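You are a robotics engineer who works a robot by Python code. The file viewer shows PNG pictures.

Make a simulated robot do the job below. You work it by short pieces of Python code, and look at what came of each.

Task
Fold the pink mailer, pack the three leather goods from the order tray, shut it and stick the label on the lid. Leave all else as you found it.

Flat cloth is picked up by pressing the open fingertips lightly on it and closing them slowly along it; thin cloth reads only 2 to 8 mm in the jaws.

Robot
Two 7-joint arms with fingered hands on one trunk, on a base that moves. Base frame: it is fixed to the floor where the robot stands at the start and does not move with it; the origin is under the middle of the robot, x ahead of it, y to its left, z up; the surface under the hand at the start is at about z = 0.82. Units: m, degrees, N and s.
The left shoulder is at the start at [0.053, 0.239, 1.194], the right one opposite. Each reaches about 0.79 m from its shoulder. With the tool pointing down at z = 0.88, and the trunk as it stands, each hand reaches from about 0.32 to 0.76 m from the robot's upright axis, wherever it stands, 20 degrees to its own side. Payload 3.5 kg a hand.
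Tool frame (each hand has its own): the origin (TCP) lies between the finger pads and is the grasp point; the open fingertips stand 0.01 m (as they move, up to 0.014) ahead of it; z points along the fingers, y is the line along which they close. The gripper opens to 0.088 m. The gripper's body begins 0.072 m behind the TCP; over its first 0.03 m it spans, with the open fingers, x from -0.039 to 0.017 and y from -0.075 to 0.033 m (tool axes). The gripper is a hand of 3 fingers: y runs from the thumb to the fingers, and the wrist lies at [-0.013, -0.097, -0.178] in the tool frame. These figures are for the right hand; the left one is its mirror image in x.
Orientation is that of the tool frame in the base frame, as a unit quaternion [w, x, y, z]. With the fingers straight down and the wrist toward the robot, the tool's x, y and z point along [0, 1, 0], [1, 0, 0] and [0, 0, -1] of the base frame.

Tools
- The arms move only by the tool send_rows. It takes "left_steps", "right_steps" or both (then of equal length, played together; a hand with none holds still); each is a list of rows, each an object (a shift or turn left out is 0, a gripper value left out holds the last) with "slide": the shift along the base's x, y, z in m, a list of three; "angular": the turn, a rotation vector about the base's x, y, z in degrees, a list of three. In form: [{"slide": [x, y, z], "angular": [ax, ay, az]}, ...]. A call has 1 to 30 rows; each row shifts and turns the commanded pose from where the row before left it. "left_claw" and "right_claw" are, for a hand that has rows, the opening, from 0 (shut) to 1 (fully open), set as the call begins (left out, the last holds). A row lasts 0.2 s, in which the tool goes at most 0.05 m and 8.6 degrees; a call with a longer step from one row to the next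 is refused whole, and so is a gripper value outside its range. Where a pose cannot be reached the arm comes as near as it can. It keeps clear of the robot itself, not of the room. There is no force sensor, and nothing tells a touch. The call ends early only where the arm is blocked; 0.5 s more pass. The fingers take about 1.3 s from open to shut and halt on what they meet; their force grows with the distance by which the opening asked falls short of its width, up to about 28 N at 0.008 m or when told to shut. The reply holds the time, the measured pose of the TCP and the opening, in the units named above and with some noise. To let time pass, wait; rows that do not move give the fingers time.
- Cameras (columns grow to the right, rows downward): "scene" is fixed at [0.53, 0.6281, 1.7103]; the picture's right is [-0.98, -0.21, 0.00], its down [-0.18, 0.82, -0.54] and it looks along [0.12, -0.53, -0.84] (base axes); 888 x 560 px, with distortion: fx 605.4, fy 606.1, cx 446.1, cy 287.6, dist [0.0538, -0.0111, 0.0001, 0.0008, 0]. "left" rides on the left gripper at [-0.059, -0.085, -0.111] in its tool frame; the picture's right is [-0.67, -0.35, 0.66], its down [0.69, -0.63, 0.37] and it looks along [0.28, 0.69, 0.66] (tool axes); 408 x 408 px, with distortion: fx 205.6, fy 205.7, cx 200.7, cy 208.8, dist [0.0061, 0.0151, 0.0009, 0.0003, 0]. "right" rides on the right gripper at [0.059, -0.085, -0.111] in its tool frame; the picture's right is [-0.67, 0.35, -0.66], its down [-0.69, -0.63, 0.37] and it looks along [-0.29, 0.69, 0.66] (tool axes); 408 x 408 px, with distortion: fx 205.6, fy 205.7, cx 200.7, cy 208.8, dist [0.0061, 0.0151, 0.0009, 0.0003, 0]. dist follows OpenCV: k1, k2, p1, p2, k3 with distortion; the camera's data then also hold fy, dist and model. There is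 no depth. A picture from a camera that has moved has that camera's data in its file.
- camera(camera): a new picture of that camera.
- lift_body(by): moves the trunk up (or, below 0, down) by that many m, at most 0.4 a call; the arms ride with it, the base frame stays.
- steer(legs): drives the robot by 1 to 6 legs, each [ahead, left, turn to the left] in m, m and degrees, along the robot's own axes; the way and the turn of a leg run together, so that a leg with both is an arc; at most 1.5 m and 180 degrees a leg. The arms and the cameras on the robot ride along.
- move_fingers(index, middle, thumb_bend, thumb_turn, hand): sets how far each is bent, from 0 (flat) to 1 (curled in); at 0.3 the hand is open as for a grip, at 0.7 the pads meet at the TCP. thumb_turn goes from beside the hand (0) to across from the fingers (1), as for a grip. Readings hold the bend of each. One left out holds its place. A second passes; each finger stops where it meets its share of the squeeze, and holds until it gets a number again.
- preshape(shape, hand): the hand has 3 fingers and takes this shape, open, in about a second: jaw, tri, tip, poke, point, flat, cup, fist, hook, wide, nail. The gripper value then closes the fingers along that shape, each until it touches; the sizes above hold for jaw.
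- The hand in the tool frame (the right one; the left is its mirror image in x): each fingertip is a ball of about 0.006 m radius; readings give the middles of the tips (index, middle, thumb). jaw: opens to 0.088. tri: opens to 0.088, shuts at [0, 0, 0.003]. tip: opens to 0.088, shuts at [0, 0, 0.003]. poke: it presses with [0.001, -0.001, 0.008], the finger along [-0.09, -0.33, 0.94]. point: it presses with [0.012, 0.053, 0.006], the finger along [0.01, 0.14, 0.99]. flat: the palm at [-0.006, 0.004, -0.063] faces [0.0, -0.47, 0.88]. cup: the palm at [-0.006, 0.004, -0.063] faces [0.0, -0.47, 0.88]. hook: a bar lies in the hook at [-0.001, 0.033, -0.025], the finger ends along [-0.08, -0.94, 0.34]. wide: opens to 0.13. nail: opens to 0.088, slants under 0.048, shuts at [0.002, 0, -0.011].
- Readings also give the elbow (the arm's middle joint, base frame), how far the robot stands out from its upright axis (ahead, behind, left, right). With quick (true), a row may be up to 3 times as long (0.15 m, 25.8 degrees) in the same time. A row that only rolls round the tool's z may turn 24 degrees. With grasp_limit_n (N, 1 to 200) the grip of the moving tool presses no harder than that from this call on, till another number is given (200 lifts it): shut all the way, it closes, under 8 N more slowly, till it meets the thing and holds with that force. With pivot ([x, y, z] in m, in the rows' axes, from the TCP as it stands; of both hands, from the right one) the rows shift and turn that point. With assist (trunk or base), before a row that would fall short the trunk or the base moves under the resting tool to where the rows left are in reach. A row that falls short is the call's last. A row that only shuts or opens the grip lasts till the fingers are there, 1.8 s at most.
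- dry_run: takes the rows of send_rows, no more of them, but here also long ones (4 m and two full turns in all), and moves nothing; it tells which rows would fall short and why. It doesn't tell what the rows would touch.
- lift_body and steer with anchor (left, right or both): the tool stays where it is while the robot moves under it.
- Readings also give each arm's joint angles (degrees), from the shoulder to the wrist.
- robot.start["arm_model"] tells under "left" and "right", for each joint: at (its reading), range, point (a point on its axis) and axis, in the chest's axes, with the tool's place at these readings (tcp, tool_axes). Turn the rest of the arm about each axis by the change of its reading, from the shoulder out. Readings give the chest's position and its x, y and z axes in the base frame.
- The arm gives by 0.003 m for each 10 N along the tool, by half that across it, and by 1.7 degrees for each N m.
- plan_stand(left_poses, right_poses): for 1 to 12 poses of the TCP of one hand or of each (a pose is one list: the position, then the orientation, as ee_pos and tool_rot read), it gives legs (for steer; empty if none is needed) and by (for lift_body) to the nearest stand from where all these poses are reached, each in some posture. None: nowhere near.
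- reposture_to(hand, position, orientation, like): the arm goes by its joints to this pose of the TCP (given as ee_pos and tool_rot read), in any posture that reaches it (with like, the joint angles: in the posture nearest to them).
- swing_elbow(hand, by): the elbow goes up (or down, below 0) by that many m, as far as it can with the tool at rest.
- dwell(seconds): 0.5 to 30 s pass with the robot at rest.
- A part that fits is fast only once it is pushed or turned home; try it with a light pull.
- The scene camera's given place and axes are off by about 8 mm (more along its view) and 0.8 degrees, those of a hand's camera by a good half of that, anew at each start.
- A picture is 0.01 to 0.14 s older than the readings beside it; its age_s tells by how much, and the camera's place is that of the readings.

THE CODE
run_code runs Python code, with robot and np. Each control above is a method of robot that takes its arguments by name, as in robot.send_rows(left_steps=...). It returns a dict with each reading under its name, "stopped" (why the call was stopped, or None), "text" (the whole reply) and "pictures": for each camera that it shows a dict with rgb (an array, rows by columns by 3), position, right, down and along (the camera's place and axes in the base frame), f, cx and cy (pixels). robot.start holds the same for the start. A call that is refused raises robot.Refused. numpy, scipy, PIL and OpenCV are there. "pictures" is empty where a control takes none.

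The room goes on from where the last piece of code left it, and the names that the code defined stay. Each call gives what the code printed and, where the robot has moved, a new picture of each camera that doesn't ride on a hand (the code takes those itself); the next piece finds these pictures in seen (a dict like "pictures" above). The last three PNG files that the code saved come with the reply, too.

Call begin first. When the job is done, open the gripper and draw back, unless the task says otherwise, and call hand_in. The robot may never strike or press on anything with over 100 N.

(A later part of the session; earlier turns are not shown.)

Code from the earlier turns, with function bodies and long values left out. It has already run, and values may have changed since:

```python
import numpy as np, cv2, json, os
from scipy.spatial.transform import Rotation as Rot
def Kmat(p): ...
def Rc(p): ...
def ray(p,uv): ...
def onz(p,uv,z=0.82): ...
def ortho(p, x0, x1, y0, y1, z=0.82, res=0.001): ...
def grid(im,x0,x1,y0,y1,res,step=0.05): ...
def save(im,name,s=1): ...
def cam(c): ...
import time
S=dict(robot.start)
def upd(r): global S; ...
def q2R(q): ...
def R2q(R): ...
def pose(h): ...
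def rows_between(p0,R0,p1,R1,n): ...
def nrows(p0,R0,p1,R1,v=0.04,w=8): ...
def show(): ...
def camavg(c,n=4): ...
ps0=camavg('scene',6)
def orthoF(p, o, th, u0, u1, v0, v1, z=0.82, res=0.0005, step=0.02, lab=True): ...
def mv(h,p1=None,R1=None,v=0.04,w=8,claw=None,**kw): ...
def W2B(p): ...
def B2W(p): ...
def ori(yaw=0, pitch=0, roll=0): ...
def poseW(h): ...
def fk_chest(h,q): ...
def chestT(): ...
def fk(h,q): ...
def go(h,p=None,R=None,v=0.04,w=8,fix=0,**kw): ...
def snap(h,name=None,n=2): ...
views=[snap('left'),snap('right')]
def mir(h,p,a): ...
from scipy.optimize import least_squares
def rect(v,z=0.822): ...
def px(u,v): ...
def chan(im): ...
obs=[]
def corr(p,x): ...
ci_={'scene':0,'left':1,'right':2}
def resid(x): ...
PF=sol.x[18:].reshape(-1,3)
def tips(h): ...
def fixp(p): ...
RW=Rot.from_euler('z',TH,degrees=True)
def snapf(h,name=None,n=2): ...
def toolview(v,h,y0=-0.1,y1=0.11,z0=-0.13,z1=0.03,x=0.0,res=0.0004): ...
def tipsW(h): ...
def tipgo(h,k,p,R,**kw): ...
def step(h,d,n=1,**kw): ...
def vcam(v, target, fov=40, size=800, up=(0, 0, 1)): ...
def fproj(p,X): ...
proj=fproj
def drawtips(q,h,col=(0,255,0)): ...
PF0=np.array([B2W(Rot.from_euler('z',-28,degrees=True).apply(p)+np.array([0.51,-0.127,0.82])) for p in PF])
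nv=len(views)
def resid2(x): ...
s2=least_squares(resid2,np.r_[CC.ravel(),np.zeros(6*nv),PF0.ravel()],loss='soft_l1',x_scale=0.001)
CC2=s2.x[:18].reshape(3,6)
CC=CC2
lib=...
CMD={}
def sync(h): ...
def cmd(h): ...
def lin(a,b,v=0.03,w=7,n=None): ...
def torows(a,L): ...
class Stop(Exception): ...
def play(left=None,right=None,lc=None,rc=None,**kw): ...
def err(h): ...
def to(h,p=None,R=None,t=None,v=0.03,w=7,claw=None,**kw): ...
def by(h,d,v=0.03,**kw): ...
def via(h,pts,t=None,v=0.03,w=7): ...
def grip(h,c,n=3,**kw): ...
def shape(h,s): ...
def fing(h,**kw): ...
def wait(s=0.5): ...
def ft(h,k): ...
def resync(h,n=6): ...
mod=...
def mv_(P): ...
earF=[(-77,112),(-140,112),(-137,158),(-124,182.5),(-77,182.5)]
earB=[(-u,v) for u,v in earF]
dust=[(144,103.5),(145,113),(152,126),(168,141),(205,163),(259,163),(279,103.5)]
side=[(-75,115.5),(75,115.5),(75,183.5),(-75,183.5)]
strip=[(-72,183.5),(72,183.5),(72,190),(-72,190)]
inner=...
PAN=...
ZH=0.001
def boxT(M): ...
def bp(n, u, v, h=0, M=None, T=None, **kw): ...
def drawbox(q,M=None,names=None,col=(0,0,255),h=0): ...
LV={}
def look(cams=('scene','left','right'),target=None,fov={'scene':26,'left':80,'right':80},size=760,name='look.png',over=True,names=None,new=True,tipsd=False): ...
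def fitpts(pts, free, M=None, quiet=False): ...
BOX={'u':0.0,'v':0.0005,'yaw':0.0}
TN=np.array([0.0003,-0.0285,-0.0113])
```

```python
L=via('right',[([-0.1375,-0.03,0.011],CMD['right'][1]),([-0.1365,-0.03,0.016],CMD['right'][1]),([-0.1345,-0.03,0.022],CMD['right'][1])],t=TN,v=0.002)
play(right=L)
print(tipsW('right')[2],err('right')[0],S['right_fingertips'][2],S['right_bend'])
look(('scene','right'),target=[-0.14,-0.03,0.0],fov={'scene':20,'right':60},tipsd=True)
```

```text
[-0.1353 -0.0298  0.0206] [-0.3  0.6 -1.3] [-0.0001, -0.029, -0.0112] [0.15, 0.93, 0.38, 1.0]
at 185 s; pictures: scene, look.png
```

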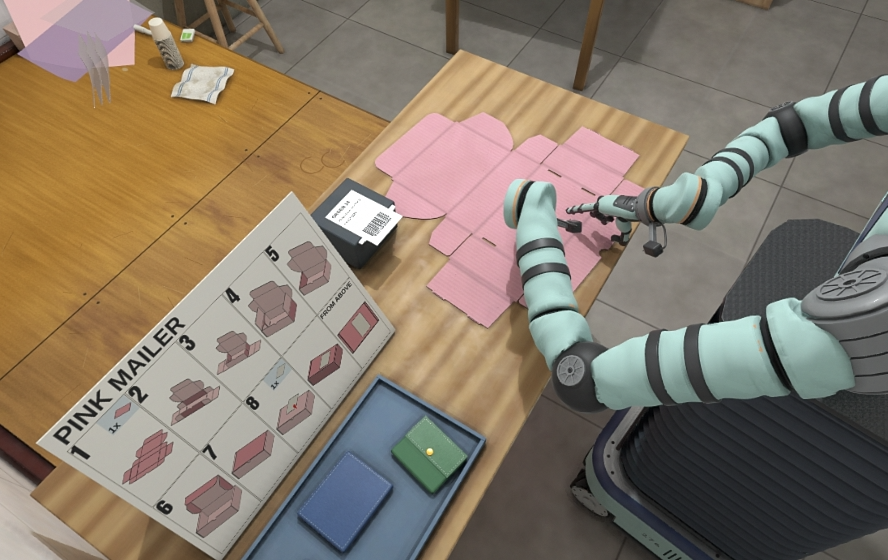

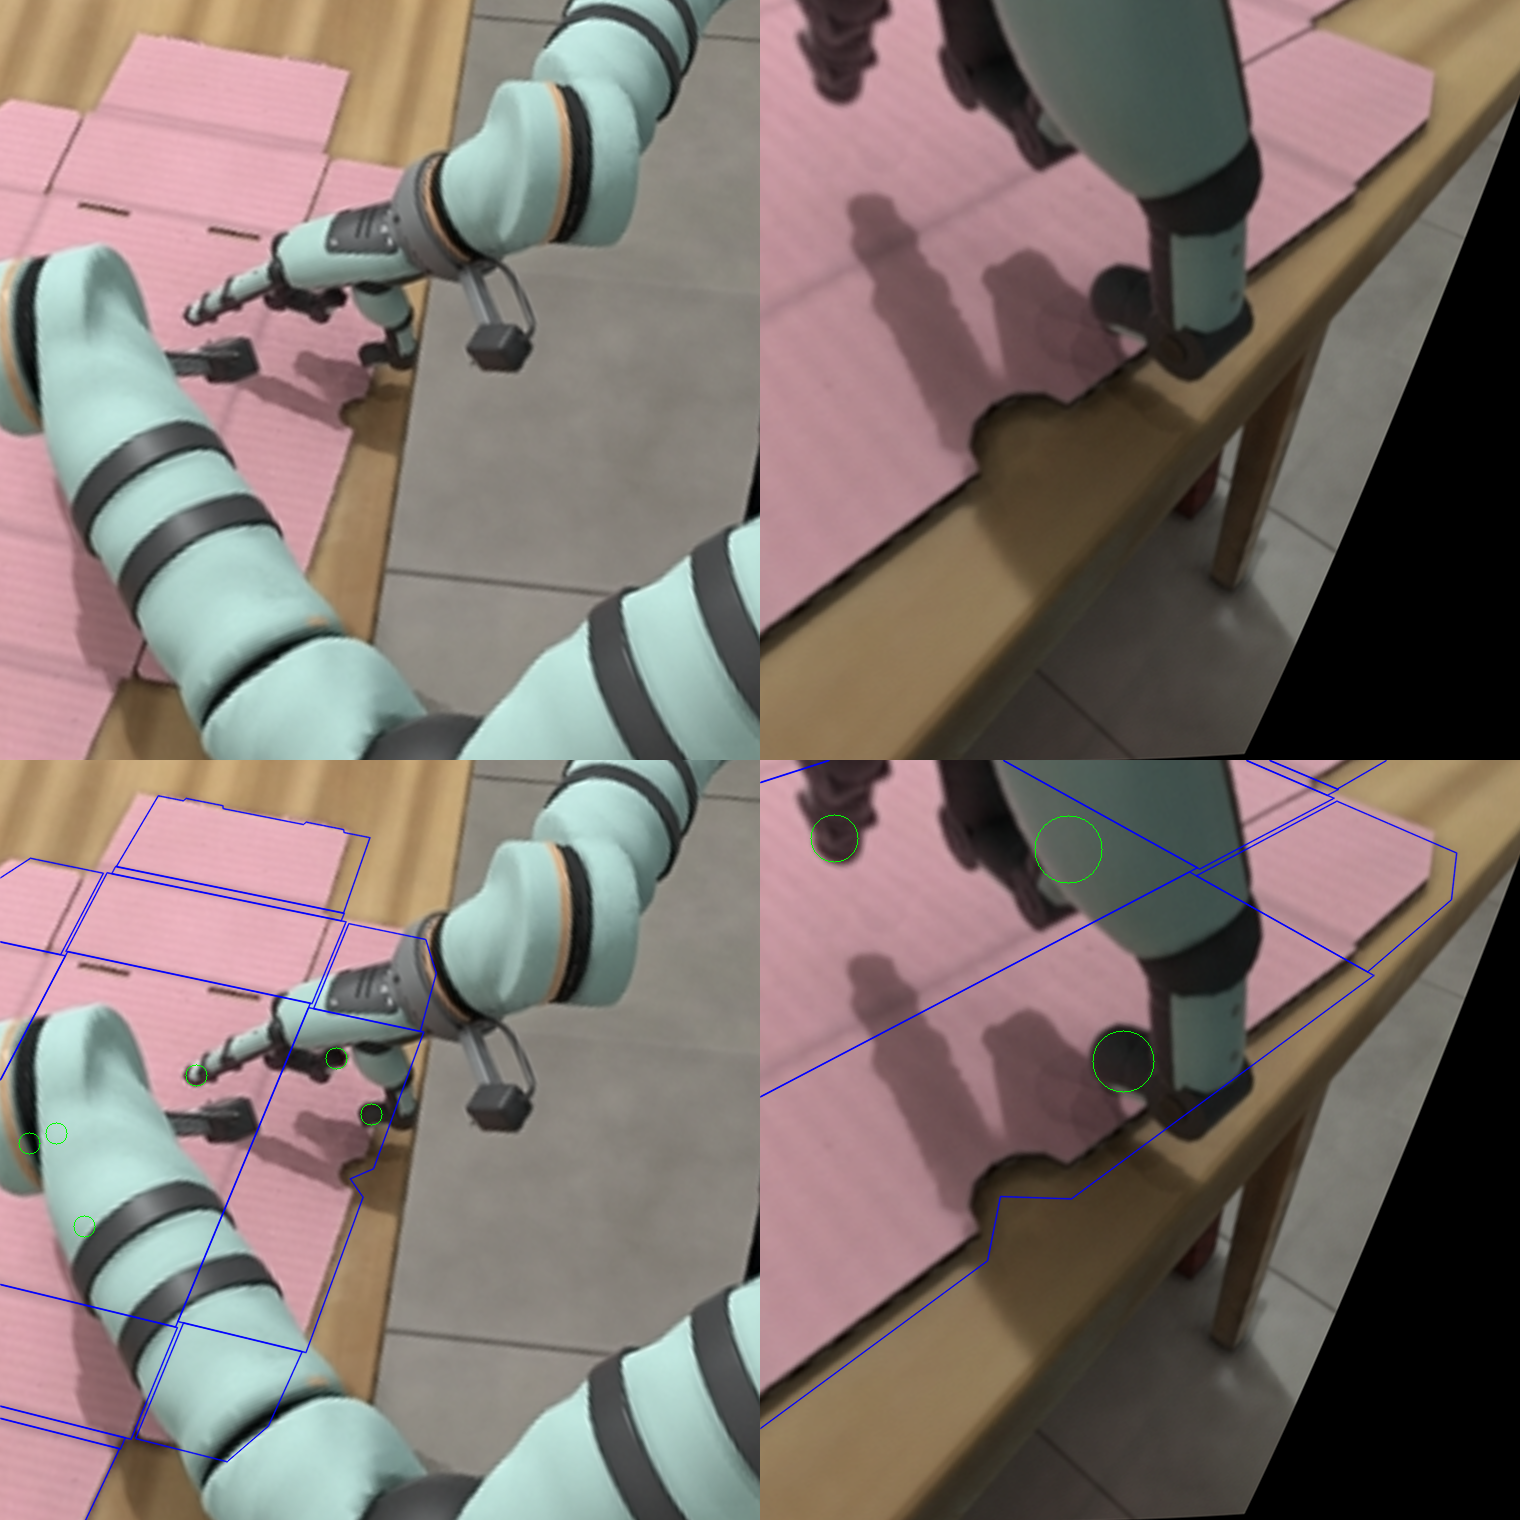

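```python
by('right',[-0.01,-0.02,0.07]); by('left',[0,0,0.06])
to('right',[-0.06,-0.15,0.16],ori(50,0,0))
to('left',[0.02,0.10,0.14],ori(-25,20,0))
wait()
v=snapf('left')
# put right thumb 7 cm from left camera in a free part of its picture
d=ray(v,[[315,190]])[0]; tgt=B2W(v['position']+d*0.085); dW=RW.inv().apply(d); print(tgt,dW,np.degrees(np.arctan2(dW[1],dW[0])),B2W(v['position']))
```

```text
[-0.0449  0.0569  0.1578] [ 0.6201 -0.4425 -0.6478] -35.50680529525515 [-0.0976  0.0945  0.2129]
at 192 s; pictures: scene
```

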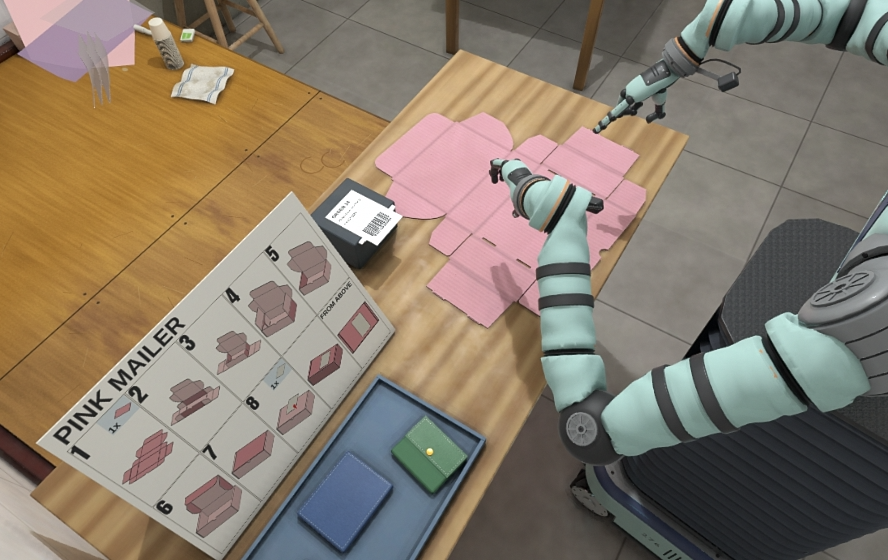

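```python
fit_src=r'''
from skimage import measure
'''
try:
    exec(fit_src); print('skimage ok')
except Exception as e: print(e)
fit_src=r'''
from scipy import ndimage as ndi
def silpts(v,maxn=500):
    f=cv2.GaussianBlur(v['rgb'].astype(np.float32),(0,0),0.6); s=f.sum(2)+1
    k=(f[...,0]+f[...,2]-2*f[...,1])/s; rg=(f[...,0]-f[...,1])/s
    pink=(k>0.05)&(s>230)&(rg>0.05)
    pink=ndi.binary_opening(pink,iterations=2)
    lab,n=ndi.label(pink)
    if n==0: return np.zeros((0,2))
    sz=ndi.sum(pink,lab,range(1,n+1)); pink=np.isin(lab,1+np.where(sz>150)[0])
    bg=(k<0.02)&(rg>0.0)&(s>170)
    cs,_=cv2.findContours(pink.astype(np.uint8),cv2.RETR_LIST,cv2.CHAIN_APPROX_NONE)
    if not cs: return np.zeros((0,2))
    P=np.vstack([c[:,0,:] for c in cs]).astype(float)
    g=ndi.gaussian_filter(pink.astype(float),1.5); gy,gx=np.gradient(g)
    ix=P.astype(int); N=-np.c_[gx[ix[:,1],ix[:,0]],gy[ix[:,1],ix[:,0]]]; N/=np.linalg.norm(N,axis=1,keepdims=True)+1e-9
    def smp(A,d): Q=P+N*d; return ndi.map_coordinates(A.astype(float),[Q[:,1],Q[:,0]],order=1,cval=0)
    ok=(smp(bg,3)>0.9)&(smp(bg,5)>0.9)&(smp(pink,-3)>0.9)
    ds=np.arange(-3,3.01,0.25); prof=np.array([smp(k,d) for d in ds]).T
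    mid=(prof[:,0]+prof[:,-1])/2; d=ds[0]+0.25*(prof>mid[:,None]).sum(1)-0.125
    P=(P+N*d[:,None])[ok]
    return P[::max(1,len(P)//maxn)]
def sdpoly(Q,V):
    A=V; B=np.roll(V,-1,0); E=B-A
    D=Q[:,None,:]-A[None]; t=np.clip((D*E).sum(2)/((E*E).sum(1)+1e-12),0,1)
    d=np.linalg.norm(D-t[...,None]*E,axis=2).min(1)
    c=((A[None,:,1]>Q[:,None,1])!=(B[None,:,1]>Q[:,None,1]))&(Q[:,None,0]<A[None,:,0]+(Q[:,None,1]-A[None,:,1])*E[None,:,0]/(E[None,:,1]+1e-15))
    return np.where(c.sum(1)%2==1,-d,d)
PV={n:np.array([[u/1000,v/1000,ZH] for u,v in p[3]]) for n,p in PAN.items()}
def clipz(c,z0=0.02):
    if (c[:,2]>z0).all(): return c
    out=[]
    for a,b in zip(c,np.roll(c,-1,0)):
        if a[2]>z0: out.append(a)
        if (a[2]>z0)!=(b[2]>z0): out.append(a+(b-a)*(z0-a[2])/(b[2]-a[2]))
    return np.array(out)
def sdmodel(T,D):
    Q,Rcw,ow,dist=D; sd=np.full(len(Q),9.0)
    for n in PAN:
        R,t=T[n]; c=clipz((PV[n]@R.T+t-ow)@Rcw.T)
        if len(c)<3: continue
        sd=np.minimum(sd,sdpoly(Q,c[:,:2]/c[:,2:]))
    return sd*dist*1000-0.6
def autofit(free,cams=('scene',),M=None,gate=25,quiet=False,extra=None):
    M=dict(M or BOX); sc=np.array([0.001 if k in('u','v','z') else 1 for k in free]); Ds=[]
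    for c in cams:
        v=LV[c+'raw'] if isinstance(c,str) else c; P=silpts(v)
        if len(P)==0: continue
        Q=cv2.undistortPoints(P.reshape(-1,1,2),Kmat(v),np.array(v['dist'])).reshape(-1,2)
        ow=B2W(v['position']); D=[Q,RW.inv().apply(Rc(v)),ow,np.linalg.norm(ow-[M['u'],M['v'],0.02])]
        D[0]=Q[np.abs(sdmodel(boxT(M),D))<gate]; Ds.append(D)
    x0=np.array([M.get(k,0) for k in free])/sc
    def f(x):
        T=boxT({**M,**dict(zip(free,x*sc))})
        return np.concatenate([sdmodel(T,D) for D in Ds]+[(x-x0)*0.01])
    x=x0
    for fs in(6,2,0.8):
        s=least_squares(lambda y:f(y+x0-1000),x-x0+1000,loss='cauchy',f_scale=fs,diff_step=5e-5,max_nfev=25); x=s.x+x0-1000
    out={k:round(float(a),4 if k in 'uvz' else 1) for k,a in zip(free,x*sc)}
    sig=np.sqrt(np.diag(np.linalg.pinv(s.jac.T@s.jac+1e-6*np.eye(len(x)))))*2
    if not quiet: print(out,'sig',sig.round(1),'n',len(s.fun),'med',np.median(np.abs(s.fun)).round(2),'in2mm',(np.abs(s.fun)<2).mean().round(2))
    return out
'''
exec(fit_src)
to('left',[-0.03,0.20,0.14],ori(-30,0,0)); to('right',[-0.05,-0.20,0.14],ori(30,0,0)); wait()
look()
t0=time.time()
for cs in (('scene',),('left',),('right',),('scene','left','right')): o=autofit(['u','v','yaw'],cs)
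print(time.time()-t0)
BOX.update(o); look(new=False)
```

```text
No module named 'skimage'
{'u': 0.006, 'v': 0.0022, 'yaw': 1.5} sig [0.2 0.4 0.1] n 342 med 0.62 in2mm 0.96
{'u': 0.0059, 'v': 0.003, 'yaw': 1.6} sig [0.2 0.2 0.1] n 529 med 0.42 in2mm 0.99
{'u': 0.0077, 'v': 0.0004, 'yaw': 1.5} sig [0.3 0.2 0.1] n 512 med 0.91 in2mm 0.89
{'u': 0.0063, 'v': 0.0027, 'yaw': 1.7} sig [0.1 0.2 0. ] n 1377 med 0.78 in2mm 0.89
5.1752588748931885
at 195 s; pictures: scene
```

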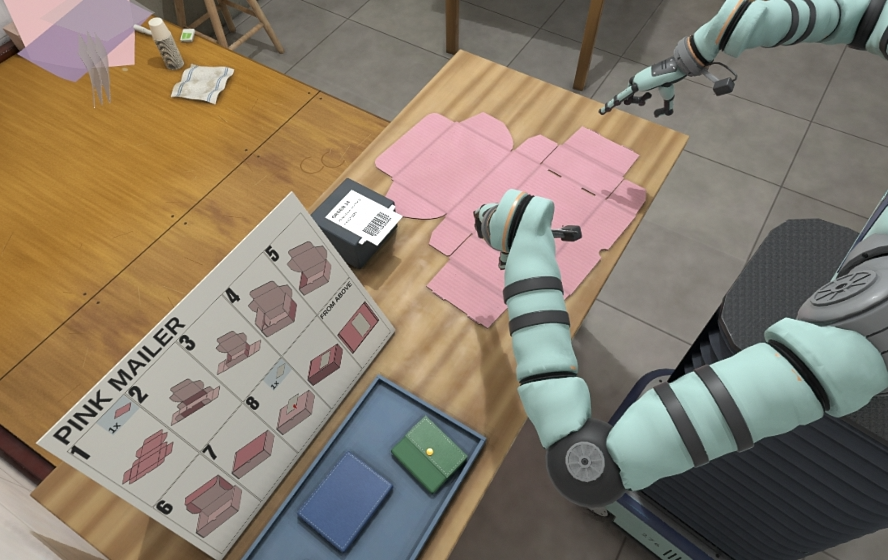

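```python
import functools
_look=look
def look(cams=('scene','left','right'),**kw):
    kw.setdefault('size',min(760,1600//len(cams))); return _look(cams,**kw)
to('left',[0.02,0.03,0.06],ori(-50,0,0),claw=0.8)
to('left',[0.02,0.03,0.02]); to('left',[0.02,0.03,0.0085],v=0.005); wait()
print(err('left'),tipsW('left'))
by('left',[-0.046,0,0],v=0.006); wait()
print(err('left'),tipsW('left'))
look(('scene','right'))
BOX['u']-=0.045
BOX.update(autofit(['u','v','yaw'],('scene','left','right'))); look(('scene','right'),new=False)
```

```text
(array([ 0.2, -1.8,  3.2]), array([-0.4, -0.6,  0.1])) [[ 0.043  -0.0067  0.0087]
 [ 0.0528  0.0037  0.0095]
 [-0.0069  0.06    0.0083]]
(array([ 0.8, -2.8,  4.5]), array([-0. , -0.2,  0.3])) [[-0.0029 -0.0061  0.0089]
 [ 0.0085  0.003   0.01  ]
 [-0.0487  0.0579  0.0104]]
{'u': 0.0064, 'v': 0.0027, 'yaw': 1.6} sig [0.2 0.2 0. ] n 1114 med 0.82 in2mm 0.87
at 201 s; pictures: scene, look.png
```

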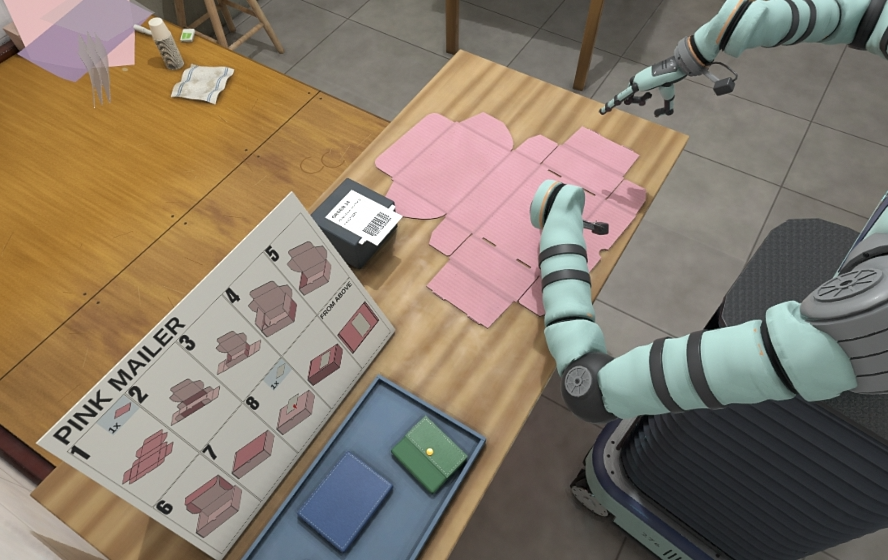

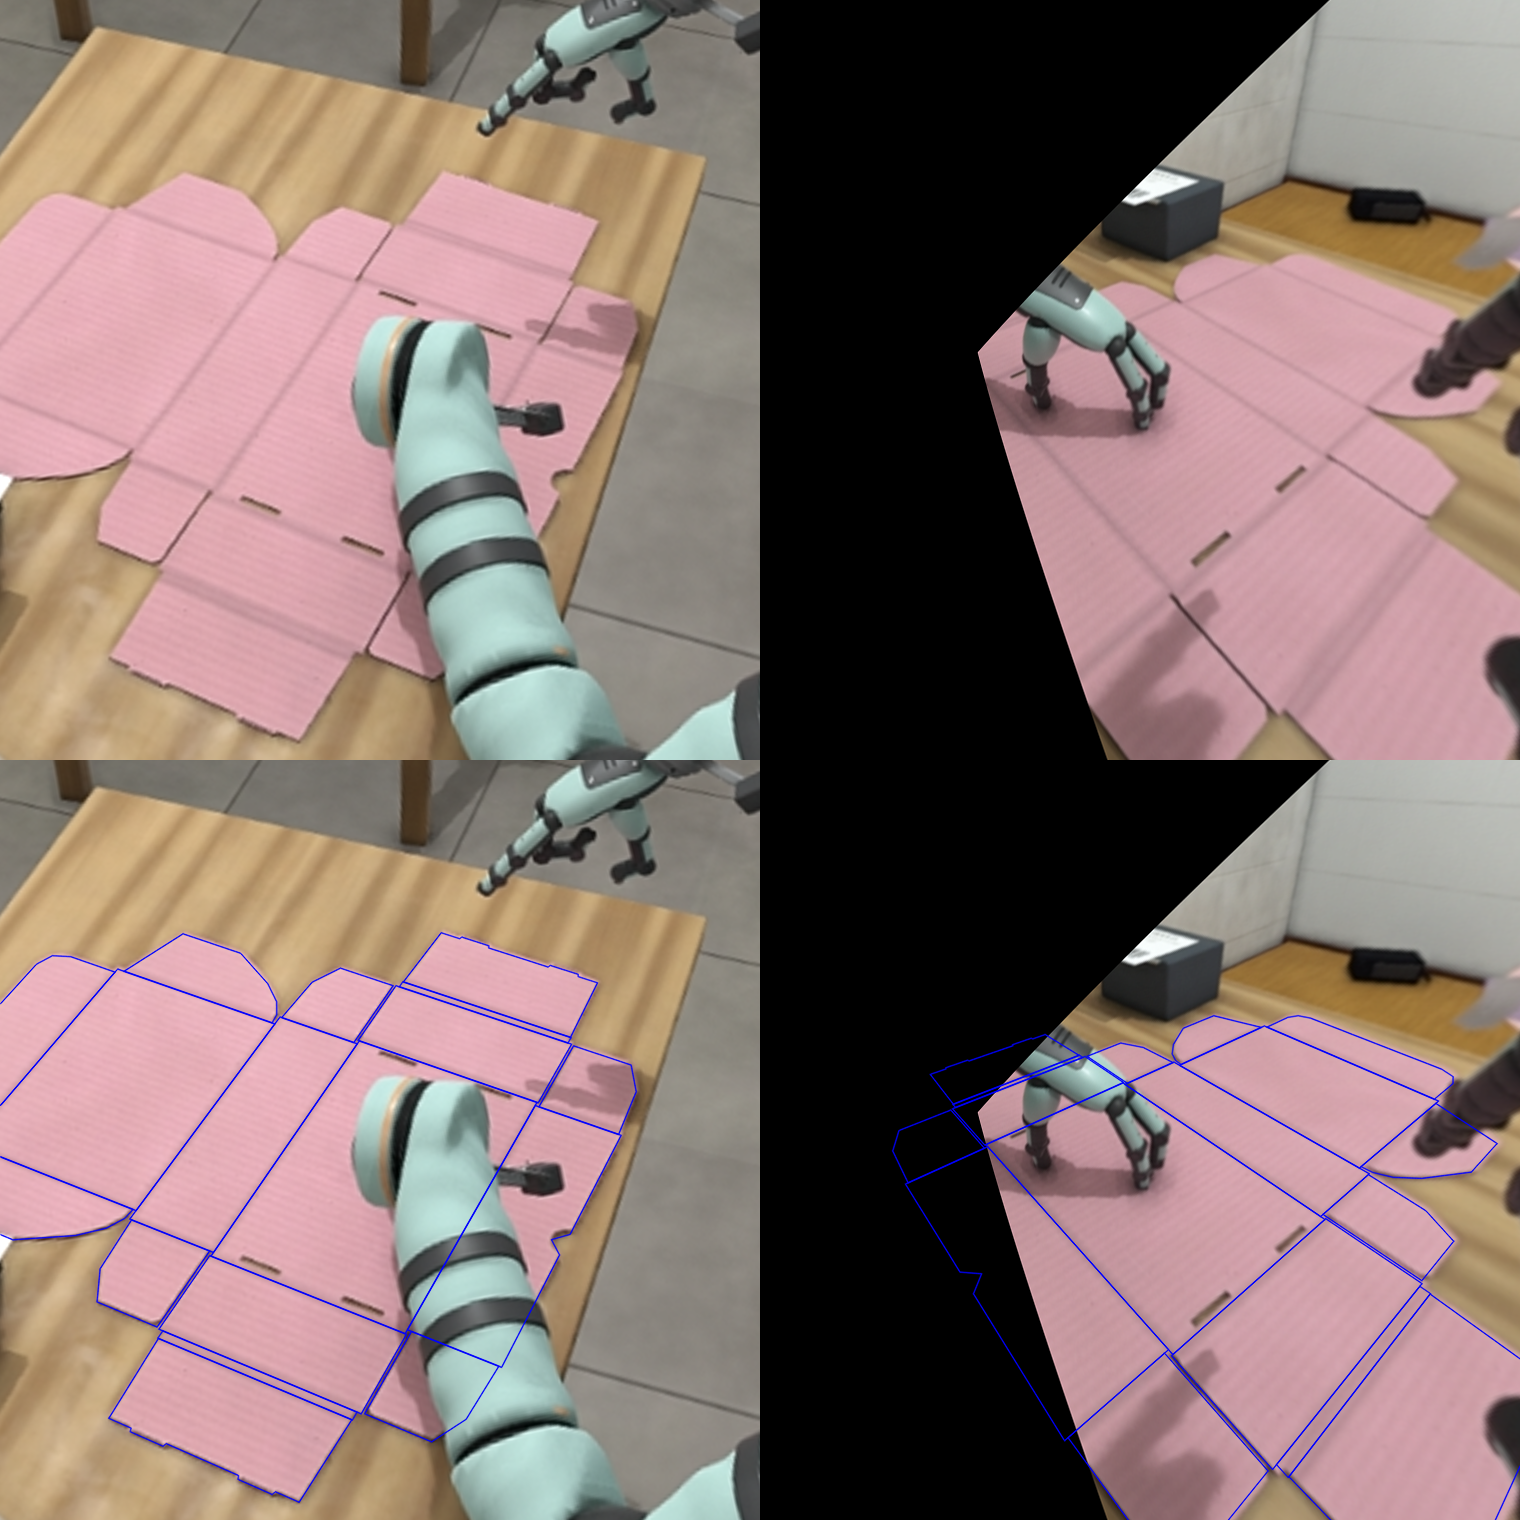

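```python
by('left',[0,0,0.05])
shape('left','flat')
print(S['left_bend'],S['left_fingertips'])
for b in (0.0,0.1,0.2,0.3,0.4,0.5):
    fing('left',index=b,middle=b); print(b,S['left_bend'],S['left_fingertips'])
fing('left',index=0.1,middle=0.1); print(S['left_bend'],S['left_fingertips'])
v=snapf('right'); q=vcam(v,CMD['left'][0]+[0,0,0.03],50); drawtips(q,'left'); save(q['rgb'],'a.png')
```

```text
[0.02, 0.02, 0.32, 0.11] [[-0.0098, 0.0786, -0.0189], [0.0091, 0.0869, -0.014], [-0.0412, 0.0428, -0.0374]]
0.0 [0.0, 0.0, 0.7, 0.01] [[-0.0088, 0.0809, -0.0207], [0.0089, 0.0891, -0.0152], [-0.0345, 0.047, -0.0392]]
0.1 [0.09, 0.1, 0.34, 0.06] [[-0.0077, 0.0722, -0.0106], [0.0092, 0.0775, -0.0066], [-0.0345, 0.047, -0.0392]]
0.2 [0.2, 0.2, 0.33, 0.13] [[-0.0069, 0.0596, -0.0036], [0.0091, 0.0634, 0.0001], [-0.0345, 0.047, -0.0392]]
0.3 [0.31, 0.3, 0.33, 0.15] [[-0.0059, 0.0478, 0.0028], [0.009, 0.0493, 0.0033], [-0.0345, 0.047, -0.0392]]
0.4 [0.31, 0.4, 0.33, 0.15] [[-0.0059, 0.0478, 0.0028], [0.0089, 0.0382, 0.004], [-0.0345, 0.047, -0.0392]]
0.5 [0.36, 0.5, 0.33, 0.15] [[-0.0045, 0.0397, 0.0043], [0.0088, 0.0277, 0.0033], [-0.0345, 0.047, -0.0392]]
[0.19, 0.12, 0.33, 0.16] [[-0.0074, 0.0621, -0.0039], [0.0089, 0.0745, -0.0052], [-0.0345, 0.047, -0.0392]]
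at 210 s; pictures: scene, a.png
```

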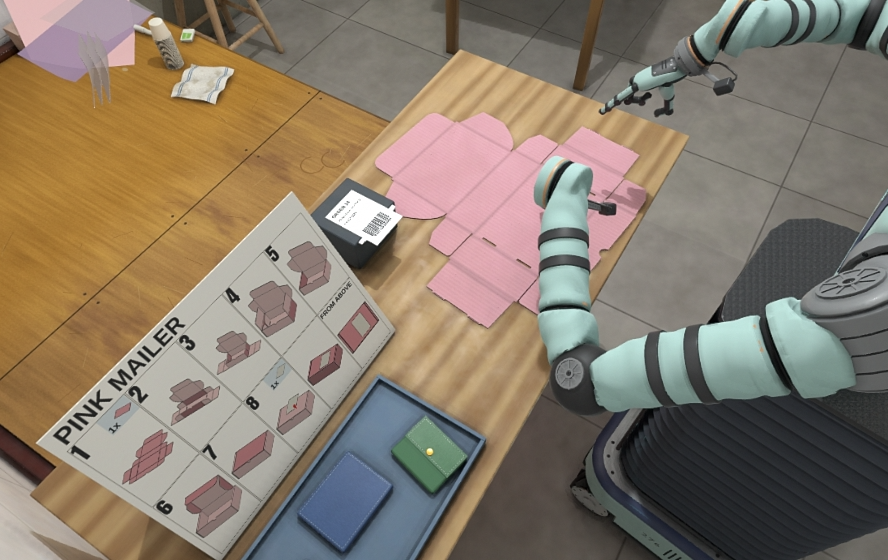

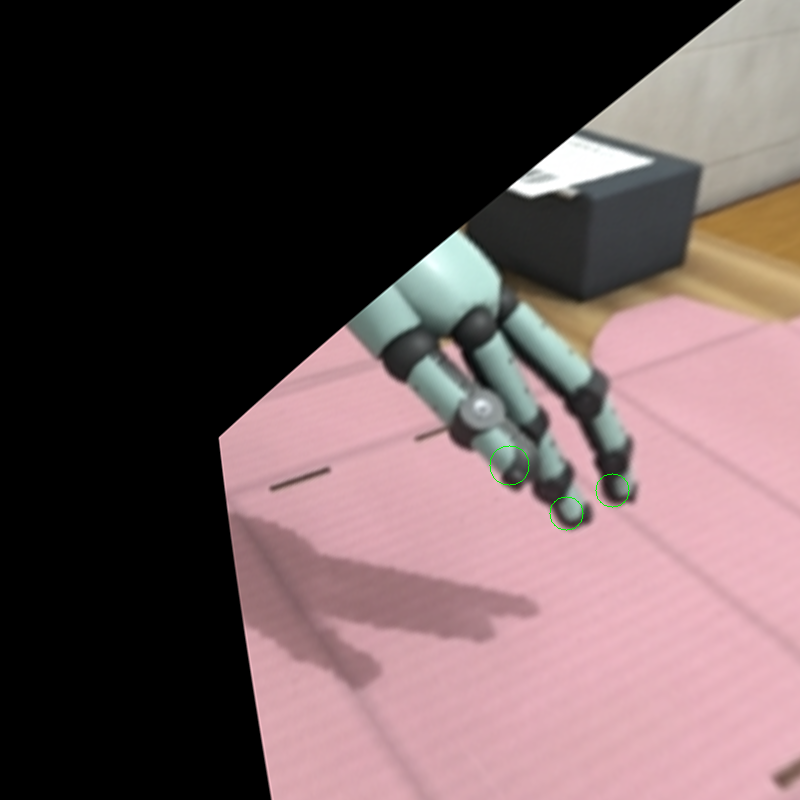

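```python
fing('left',index=0.0,middle=0.1)
for tb,tt in [(0,0),(0,0.3),(0,0.6),(0,1),(0.3,1),(0.6,1),(1,1),(1,0.6),(0.5,0.6),(0.2,0.0),(0,0)]:
    fing('left',thumb_bend=tb,thumb_turn=tt); wait(0.5); print(tb,tt,S['left_bend'],S['left_fingertips'][2])
for b in (0.15,0.3,0.5,0.7,0.85,1.0,0.15):
    fing('left',index=b,middle=b); wait(0.5); print(b,S['left_bend'],S['left_fingertips'])
v=snapf('right'); q=vcam(v,CMD['left'][0]+[0,0,0.03],50); drawtips(q,'left'); save(q['rgb'],'a.png')
```

```text
0 0 [0.0, 0.1, 0.0, 0.05] [-0.0902, -0.0389, -0.076]
0 0.3 [0.0, 0.1, 0.05, 0.31] [-0.0767, -0.0546, -0.0438]
0 0.6 [0.0, 0.1, 0.08, 0.62] [-0.0495, -0.0642, -0.0197]
0 1 [0.01, 0.1, 0.03, 0.95] [-0.0023, -0.0649, -0.0057]
0.3 1 [0.01, 0.1, 0.3, 0.99] [-0.0005, -0.0509, 0.0005]
0.6 1 [0.01, 0.1, 0.33, 1.0] [0.0016, -0.0294, 0.0043]
1 1 [0.01, 0.1, 1.0, 0.63] [-0.0128, 0.0266, -0.0208]
1 0.6 [0.01, 0.1, 1.0, 0.25] [-0.0292, 0.0318, -0.0364]
0.5 0.6 [0.01, 0.1, 0.39, 0.36] [-0.056, -0.0275, -0.0133]
0.2 0.0 [0.01, 0.1, 0.22, 0.02] [-0.0909, -0.0308, -0.0708]
0 0 [0.01, 0.1, 0.05, 0.0] [-0.09, -0.0369, -0.074]
0.15 [0.15, 0.15, 0.05, 0.0] [[-0.0074, 0.0667, -0.0075], [0.0089, 0.0718, -0.0021], [-0.09, -0.0369, -0.074]]
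0.3 [0.31, 0.3, 0.04, 0.0] [[-0.0045, 0.0499, 0.0022], [0.008, 0.0506, 0.0033], [-0.0906, -0.0376, -0.0742]]
0.5 [0.5, 0.5, 0.04, 0.0] [[-0.005, 0.0285, 0.0041], [0.009, 0.0274, 0.0029], [-0.0904, -0.0372, -0.0752]]
0.7 [0.69, 0.7, 0.04, 0.0] [[-0.0049, 0.006, 0.0041], [0.0093, 0.0057, 0.0032], [-0.0904, -0.0372, -0.0752]]
0.85 [0.83, 0.85, 0.03, 0.0] [[-0.0033, -0.0129, -0.017], [0.008, -0.0123, -0.0225], [-0.0904, -0.0372, -0.0752]]
1.0 [0.98, 1.0, 0.03, 0.0] [[-0.0037, -0.0072, -0.0463], [0.0083, -0.0061, -0.0483], [-0.0904, -0.0372, -0.0752]]
0.15 [0.54, 0.41, 0.03, 0.0] [[-0.0049, 0.0305, -0.0082], [0.0092, 0.04, -0.0025], [-0.0904, -0.0372, -0.0752]]
at 240 s; pictures: scene, a.png
```

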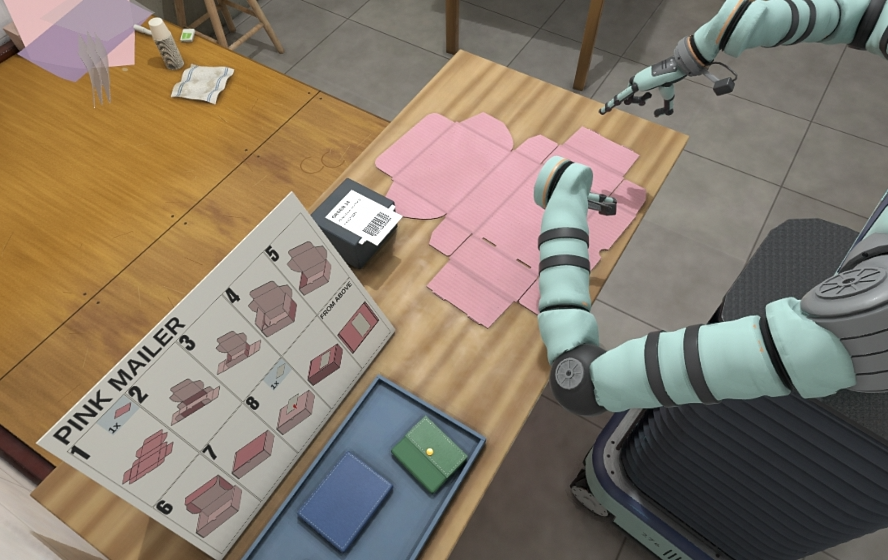

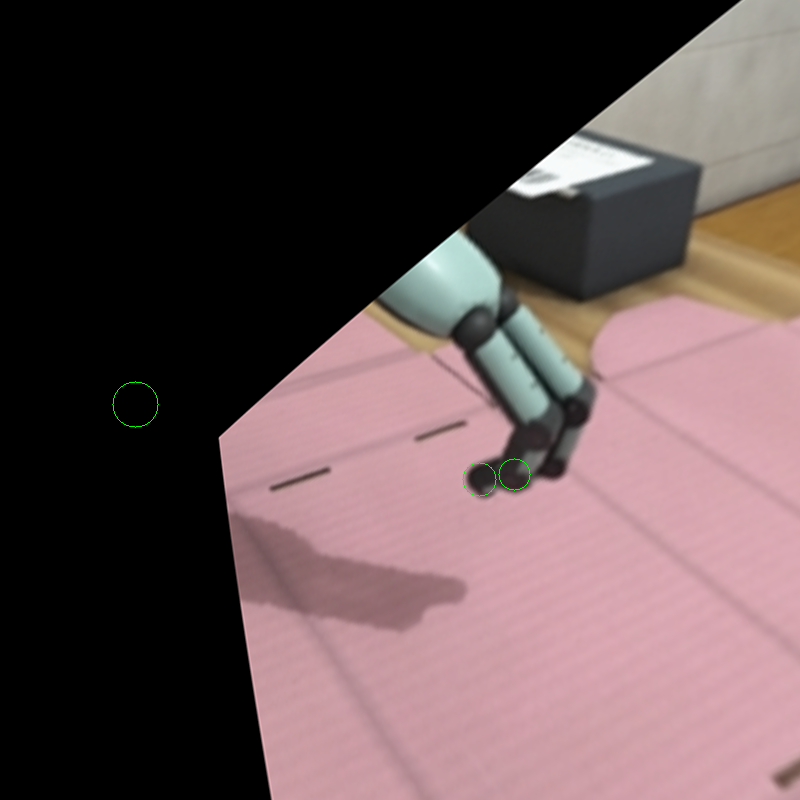

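```python
def setf(h,**kw):
    fing(h,**kw)
    for i in range(4):
        a=np.array(S[h+'_fingertips']); fing(h,**kw)
        if np.abs(np.array(S[h+'_fingertips'])-a).max()<0.002: break
    return S[h+'_bend'],S[h+'_fingertips']
print(setf('left',index=0.22,middle=0.18))
TP=(ft('left',0)+ft('left',1))/2
Rl=ori(-30,10,0)
to('left',[0.04,0.0,0.05],Rl,t=TP)
to('left',[0.04,0.0,0.015],t=TP); 
for z in(0.010,0.007,0.004,0.002):
    to('left',[0.04,0.0,z],t=TP,v=0.004); wait()
    print(z,err('left'),tipsW('left')[:2].ravel(),S['left_fingertips'][:2])
by('left',[-0.046,0,0],v=0.006); wait()
print(err('left'),tipsW('left'))
look(('scene','right'))
BOX['u']-=0.04
BOX.update(autofit(['u','v','yaw'],('scene','right'),gate=50)); look(('scene','right'),new=False)
```

```text
([0.22, 0.18, 0.02, 0.0], [[-0.0066, 0.0584, -0.0021], [0.0085, 0.0679, -0.0009], [-0.0904, -0.0372, -0.0752]])
0.01 (array([ 1.4, -1.5,  0.5]), array([-0.1,  0.2,  0.2])) [ 0.0336 -0.0055  0.0102  0.0494  0.0028  0.0106] [[-0.0066, 0.0584, -0.0021], [0.0085, 0.0679, -0.0009]]
0.007 (array([ 0.4, -2.1,  2.2]), array([-0.1,  0.1,  0.3])) [ 0.0326 -0.0062  0.0083  0.0485  0.0024  0.0095] [[-0.0068, 0.0583, -0.0014], [0.0085, 0.0679, -0.0009]]
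0.004 (array([ 0.9, -0.2,  1.5]), array([-0.2, -0.2,  0.2])) [ 0.0357 -0.0061  0.0082  0.0486  0.0042  0.0069] [[-0.007, 0.0621, -0.0041], [0.0084, 0.0678, -0.0018]]
0.002 (array([-0.8, -0.7,  4.3]), array([-0.6, -0.8,  0.3])) [ 0.031  -0.0043  0.0072  0.0466  0.0036  0.009 ] [[-0.0066, 0.058, -0.0023], [0.008, 0.0679, -0.0023]]
(array([-0. , -2.7,  3.9]), array([-0.5, -0.5,  0.2])) [[-0.0131 -0.0059  0.0069]
 [ 0.0021  0.0016  0.0071]
 [-0.1488 -0.0257  0.0608]]
{'u': 0.0005, 'v': 0.0023, 'yaw': 1.4} sig [0.2 0.2 0. ] n 870 med 0.76 in2mm 0.97
at 252 s; pictures: scene, look.png
```

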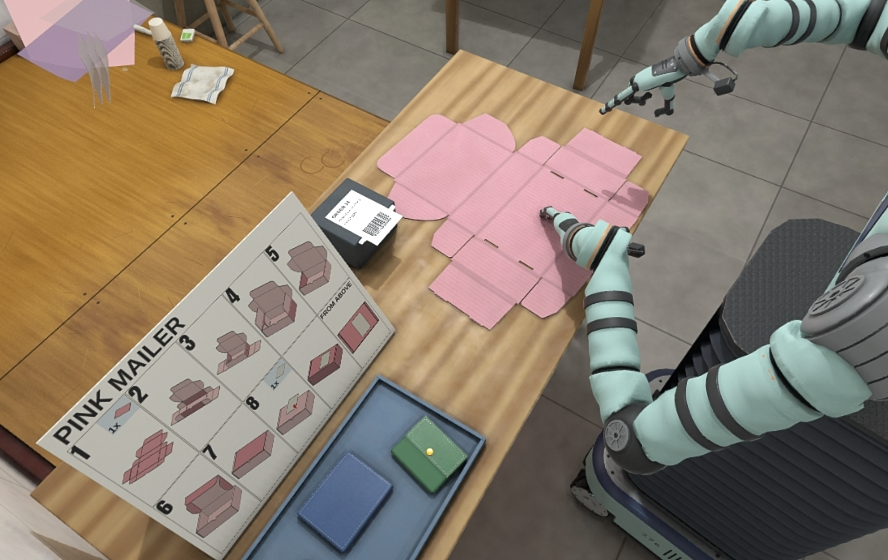

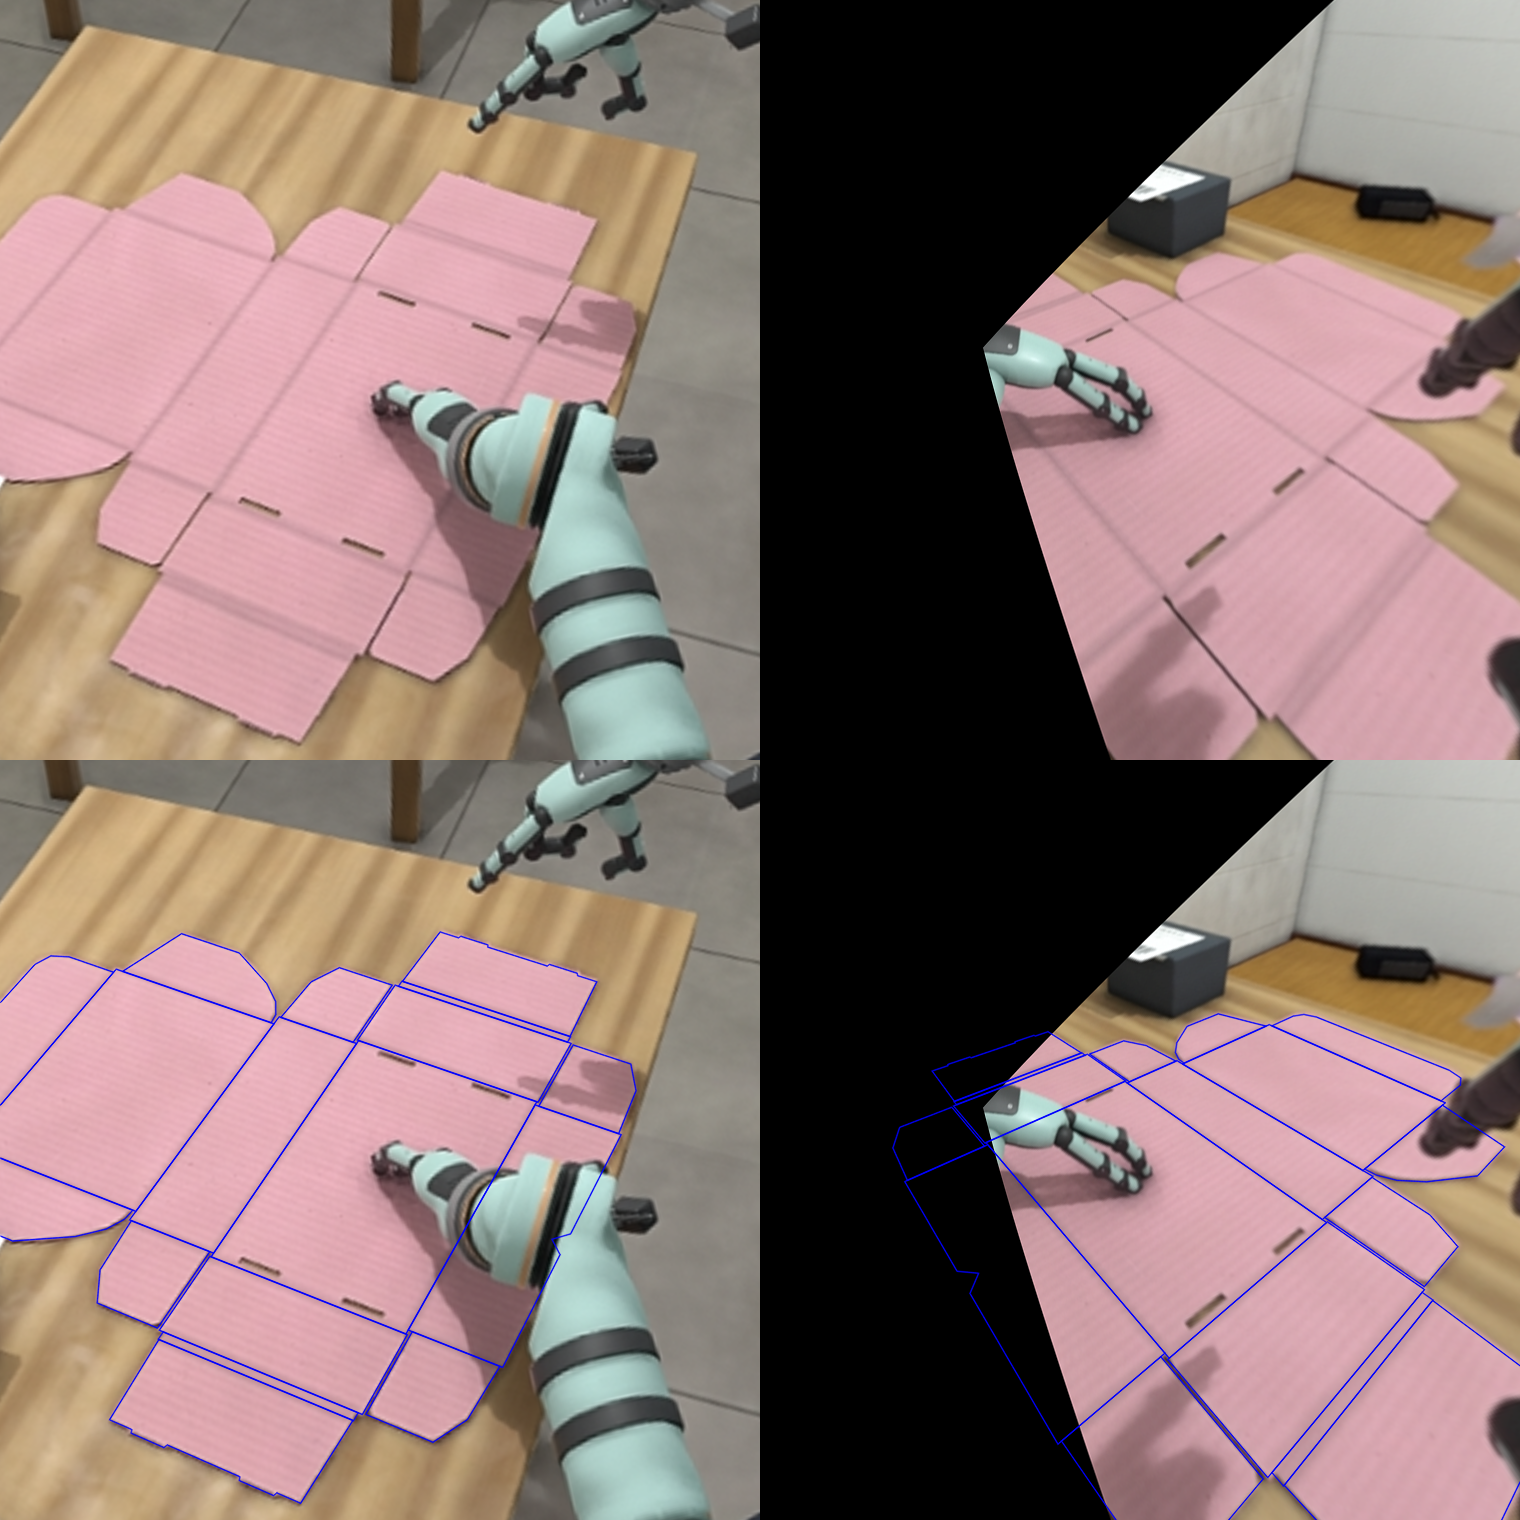

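```python
by('left',[0,0,0.07])
to('left',[-0.02,0.2,0.10],ori(-10,0,0)); 
for h in('left','right'):
    shape(h,'jaw'); print(setf(h,index=1,middle=1,thumb_bend=0.5,thumb_turn=1))
TT={h:ft(h,2) for h in('left','right')}
PL=bp('IL',69.5+11,225); PR=bp('IR',69.5+11,-225); print(PL,PR)
RL=ori(-5,0,0); RR=ori(5,0,0)
play(left=via('left',[([*PL[:2],0.06],RL),([*PL[:2],0.02],RL)],t=TT['left']),right=via('right',[([*PR[:2],0.06],RR),([*PR[:2],0.02],RR)],t=TT['right']))
wait()
print(tipsW('left')[2],tipsW('right')[2])
for h,P in(('left',PL),('right',PR)):
    look((h,),target=P,fov=60,size=500,name=h+'.png',tipsd=True)
```

```text
([1.0, 1.0, 0.43, 1.0], [[-0.0039, -0.005, -0.0486], [0.0082, -0.0059, -0.0475], [0.0003, -0.0278, 0.001]])
([1.0, 1.0, 0.42, 1.0], [[0.0042, -0.0043, -0.049], [-0.0076, -0.0056, -0.048], [0.0007, -0.0286, 0.0027]])
[0.0755 0.2292 0.001 ] [ 0.0865 -0.2207  0.001 ]
[0.0745 0.2293 0.0192] [ 0.087  -0.2179  0.0187]
at 271 s; pictures: scene, left.png, right.png
```

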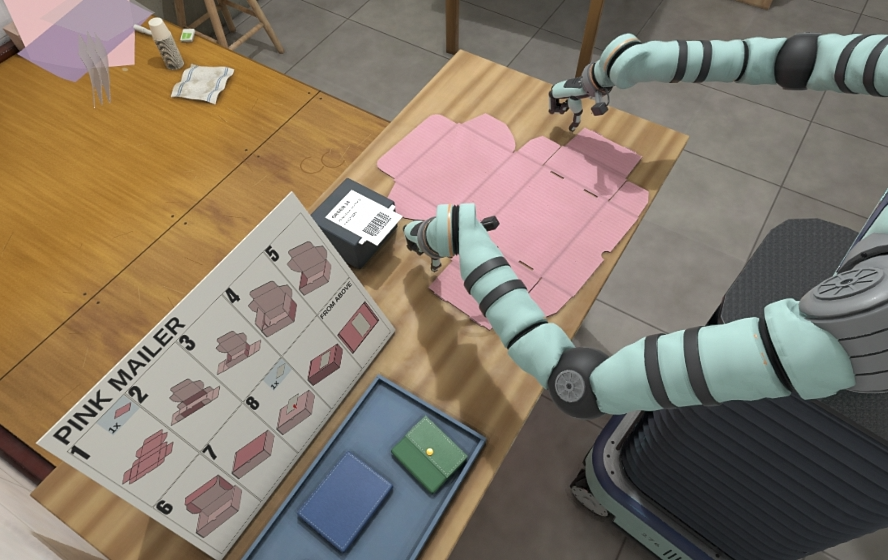

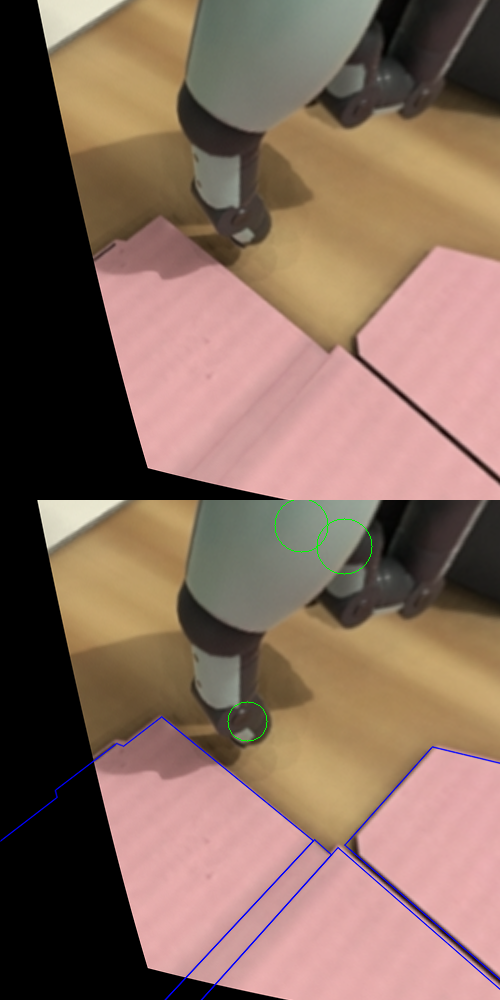

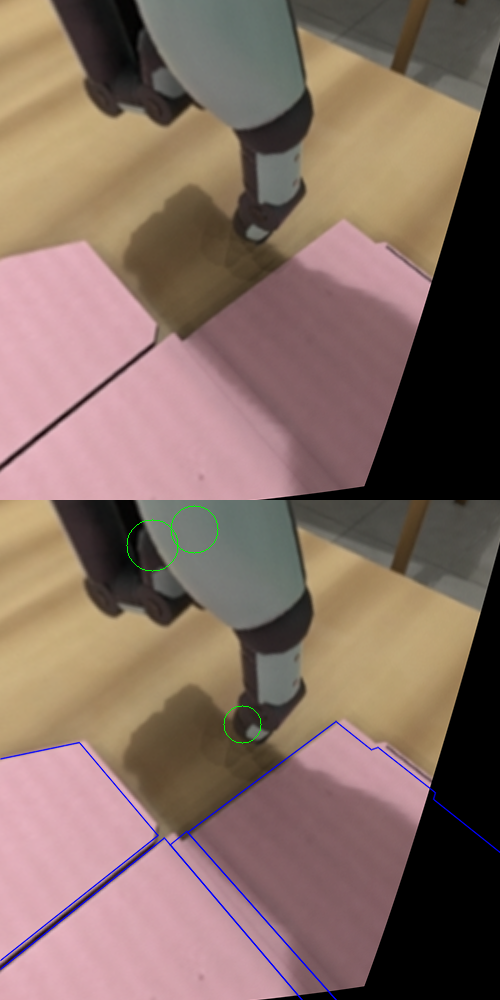

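```python
play(left=lin(CMD['left'],(CMD['left'][0]+[0.02,0,0.01],CMD['left'][1])),right=lin(CMD['right'],(CMD['right'][0]+[0.02,0,0.01],CMD['right'][1])))
for h in('left','right'): print(setf(h,thumb_bend=0.3))
TT={h:ft(h,2) for h in('left','right')}
def both(pl,Rl,pr,Rr,tl=None,tr=None,v=0.03,w=7,**kw):
    z=np.zeros(3); tl=z if tl is None else tl; tr=z if tr is None else tr
    A={'left':(pl,Rl,tl),'right':(pr,Rr,tr)}; n=1; E={}
    for h,(p,R,t) in A.items():
        R=CMD[h][1] if R is None else R
        a=(CMD[h][0]+CMD[h][1].apply(t),CMD[h][1]); p=a[0] if p is None else np.array(p,float)
        E[h]=(a,(p,R),t); n=max(n,nrows(a[0],a[1],p,R,v,w),nrows(CMD[h][0],a[1],p-R.apply(t),R,v,w))
    L={h:[(q-Q.apply(t),Q) for q,Q in lin(a,b,n=n)] for h,(a,b,t) in E.items()}
    return play(left=L['left'],right=L['right'],**kw)
for z in(0.018,0.009,0.0065):
    both([*PL[:2],z],RL,[*PR[:2],z],RR,TT['left'],TT['right'],v=0.006); wait()
    print(tipsW('left')[2],tipsW('right')[2])
both([0.036,PL[1],0.0065],RL,[0.036,PR[1],0.0065],RR,TT['left'],TT['right'],v=0.005); wait()
print(tipsW('left')[2],tipsW('right')[2])
look(('scene','left','right'))
BOX['u']-=0.04
BOX.update(autofit(['u','v','yaw'],('scene',),gate=50)); look(new=False)
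```

```text
([1.0, 1.0, 0.33, 0.98], [[-0.0039, -0.005, -0.0486], [0.0082, -0.0059, -0.0475], [-0.0015, -0.0503, 0.0017]])
([1.0, 1.0, 0.34, 1.0], [[0.0042, -0.0043, -0.049], [-0.0076, -0.0056, -0.048], [-0.0009, -0.0511, 0.0019]])
[0.0764 0.228  0.0167] [ 0.0857 -0.2208  0.0166]
[0.0766 0.2274 0.008 ] [ 0.0849 -0.2221  0.008 ]
[0.0757 0.2281 0.0058] [ 0.0867 -0.2203  0.0062]
[0.0366 0.229  0.007 ] [ 0.0368 -0.2187  0.0069]
{'u': -0.04, 'v': 0.0025, 'yaw': 0.4} sig [0.3 0.6 0.1] n 309 med 0.72 in2mm 0.91
at 284 s; pictures: scene, look.png
```

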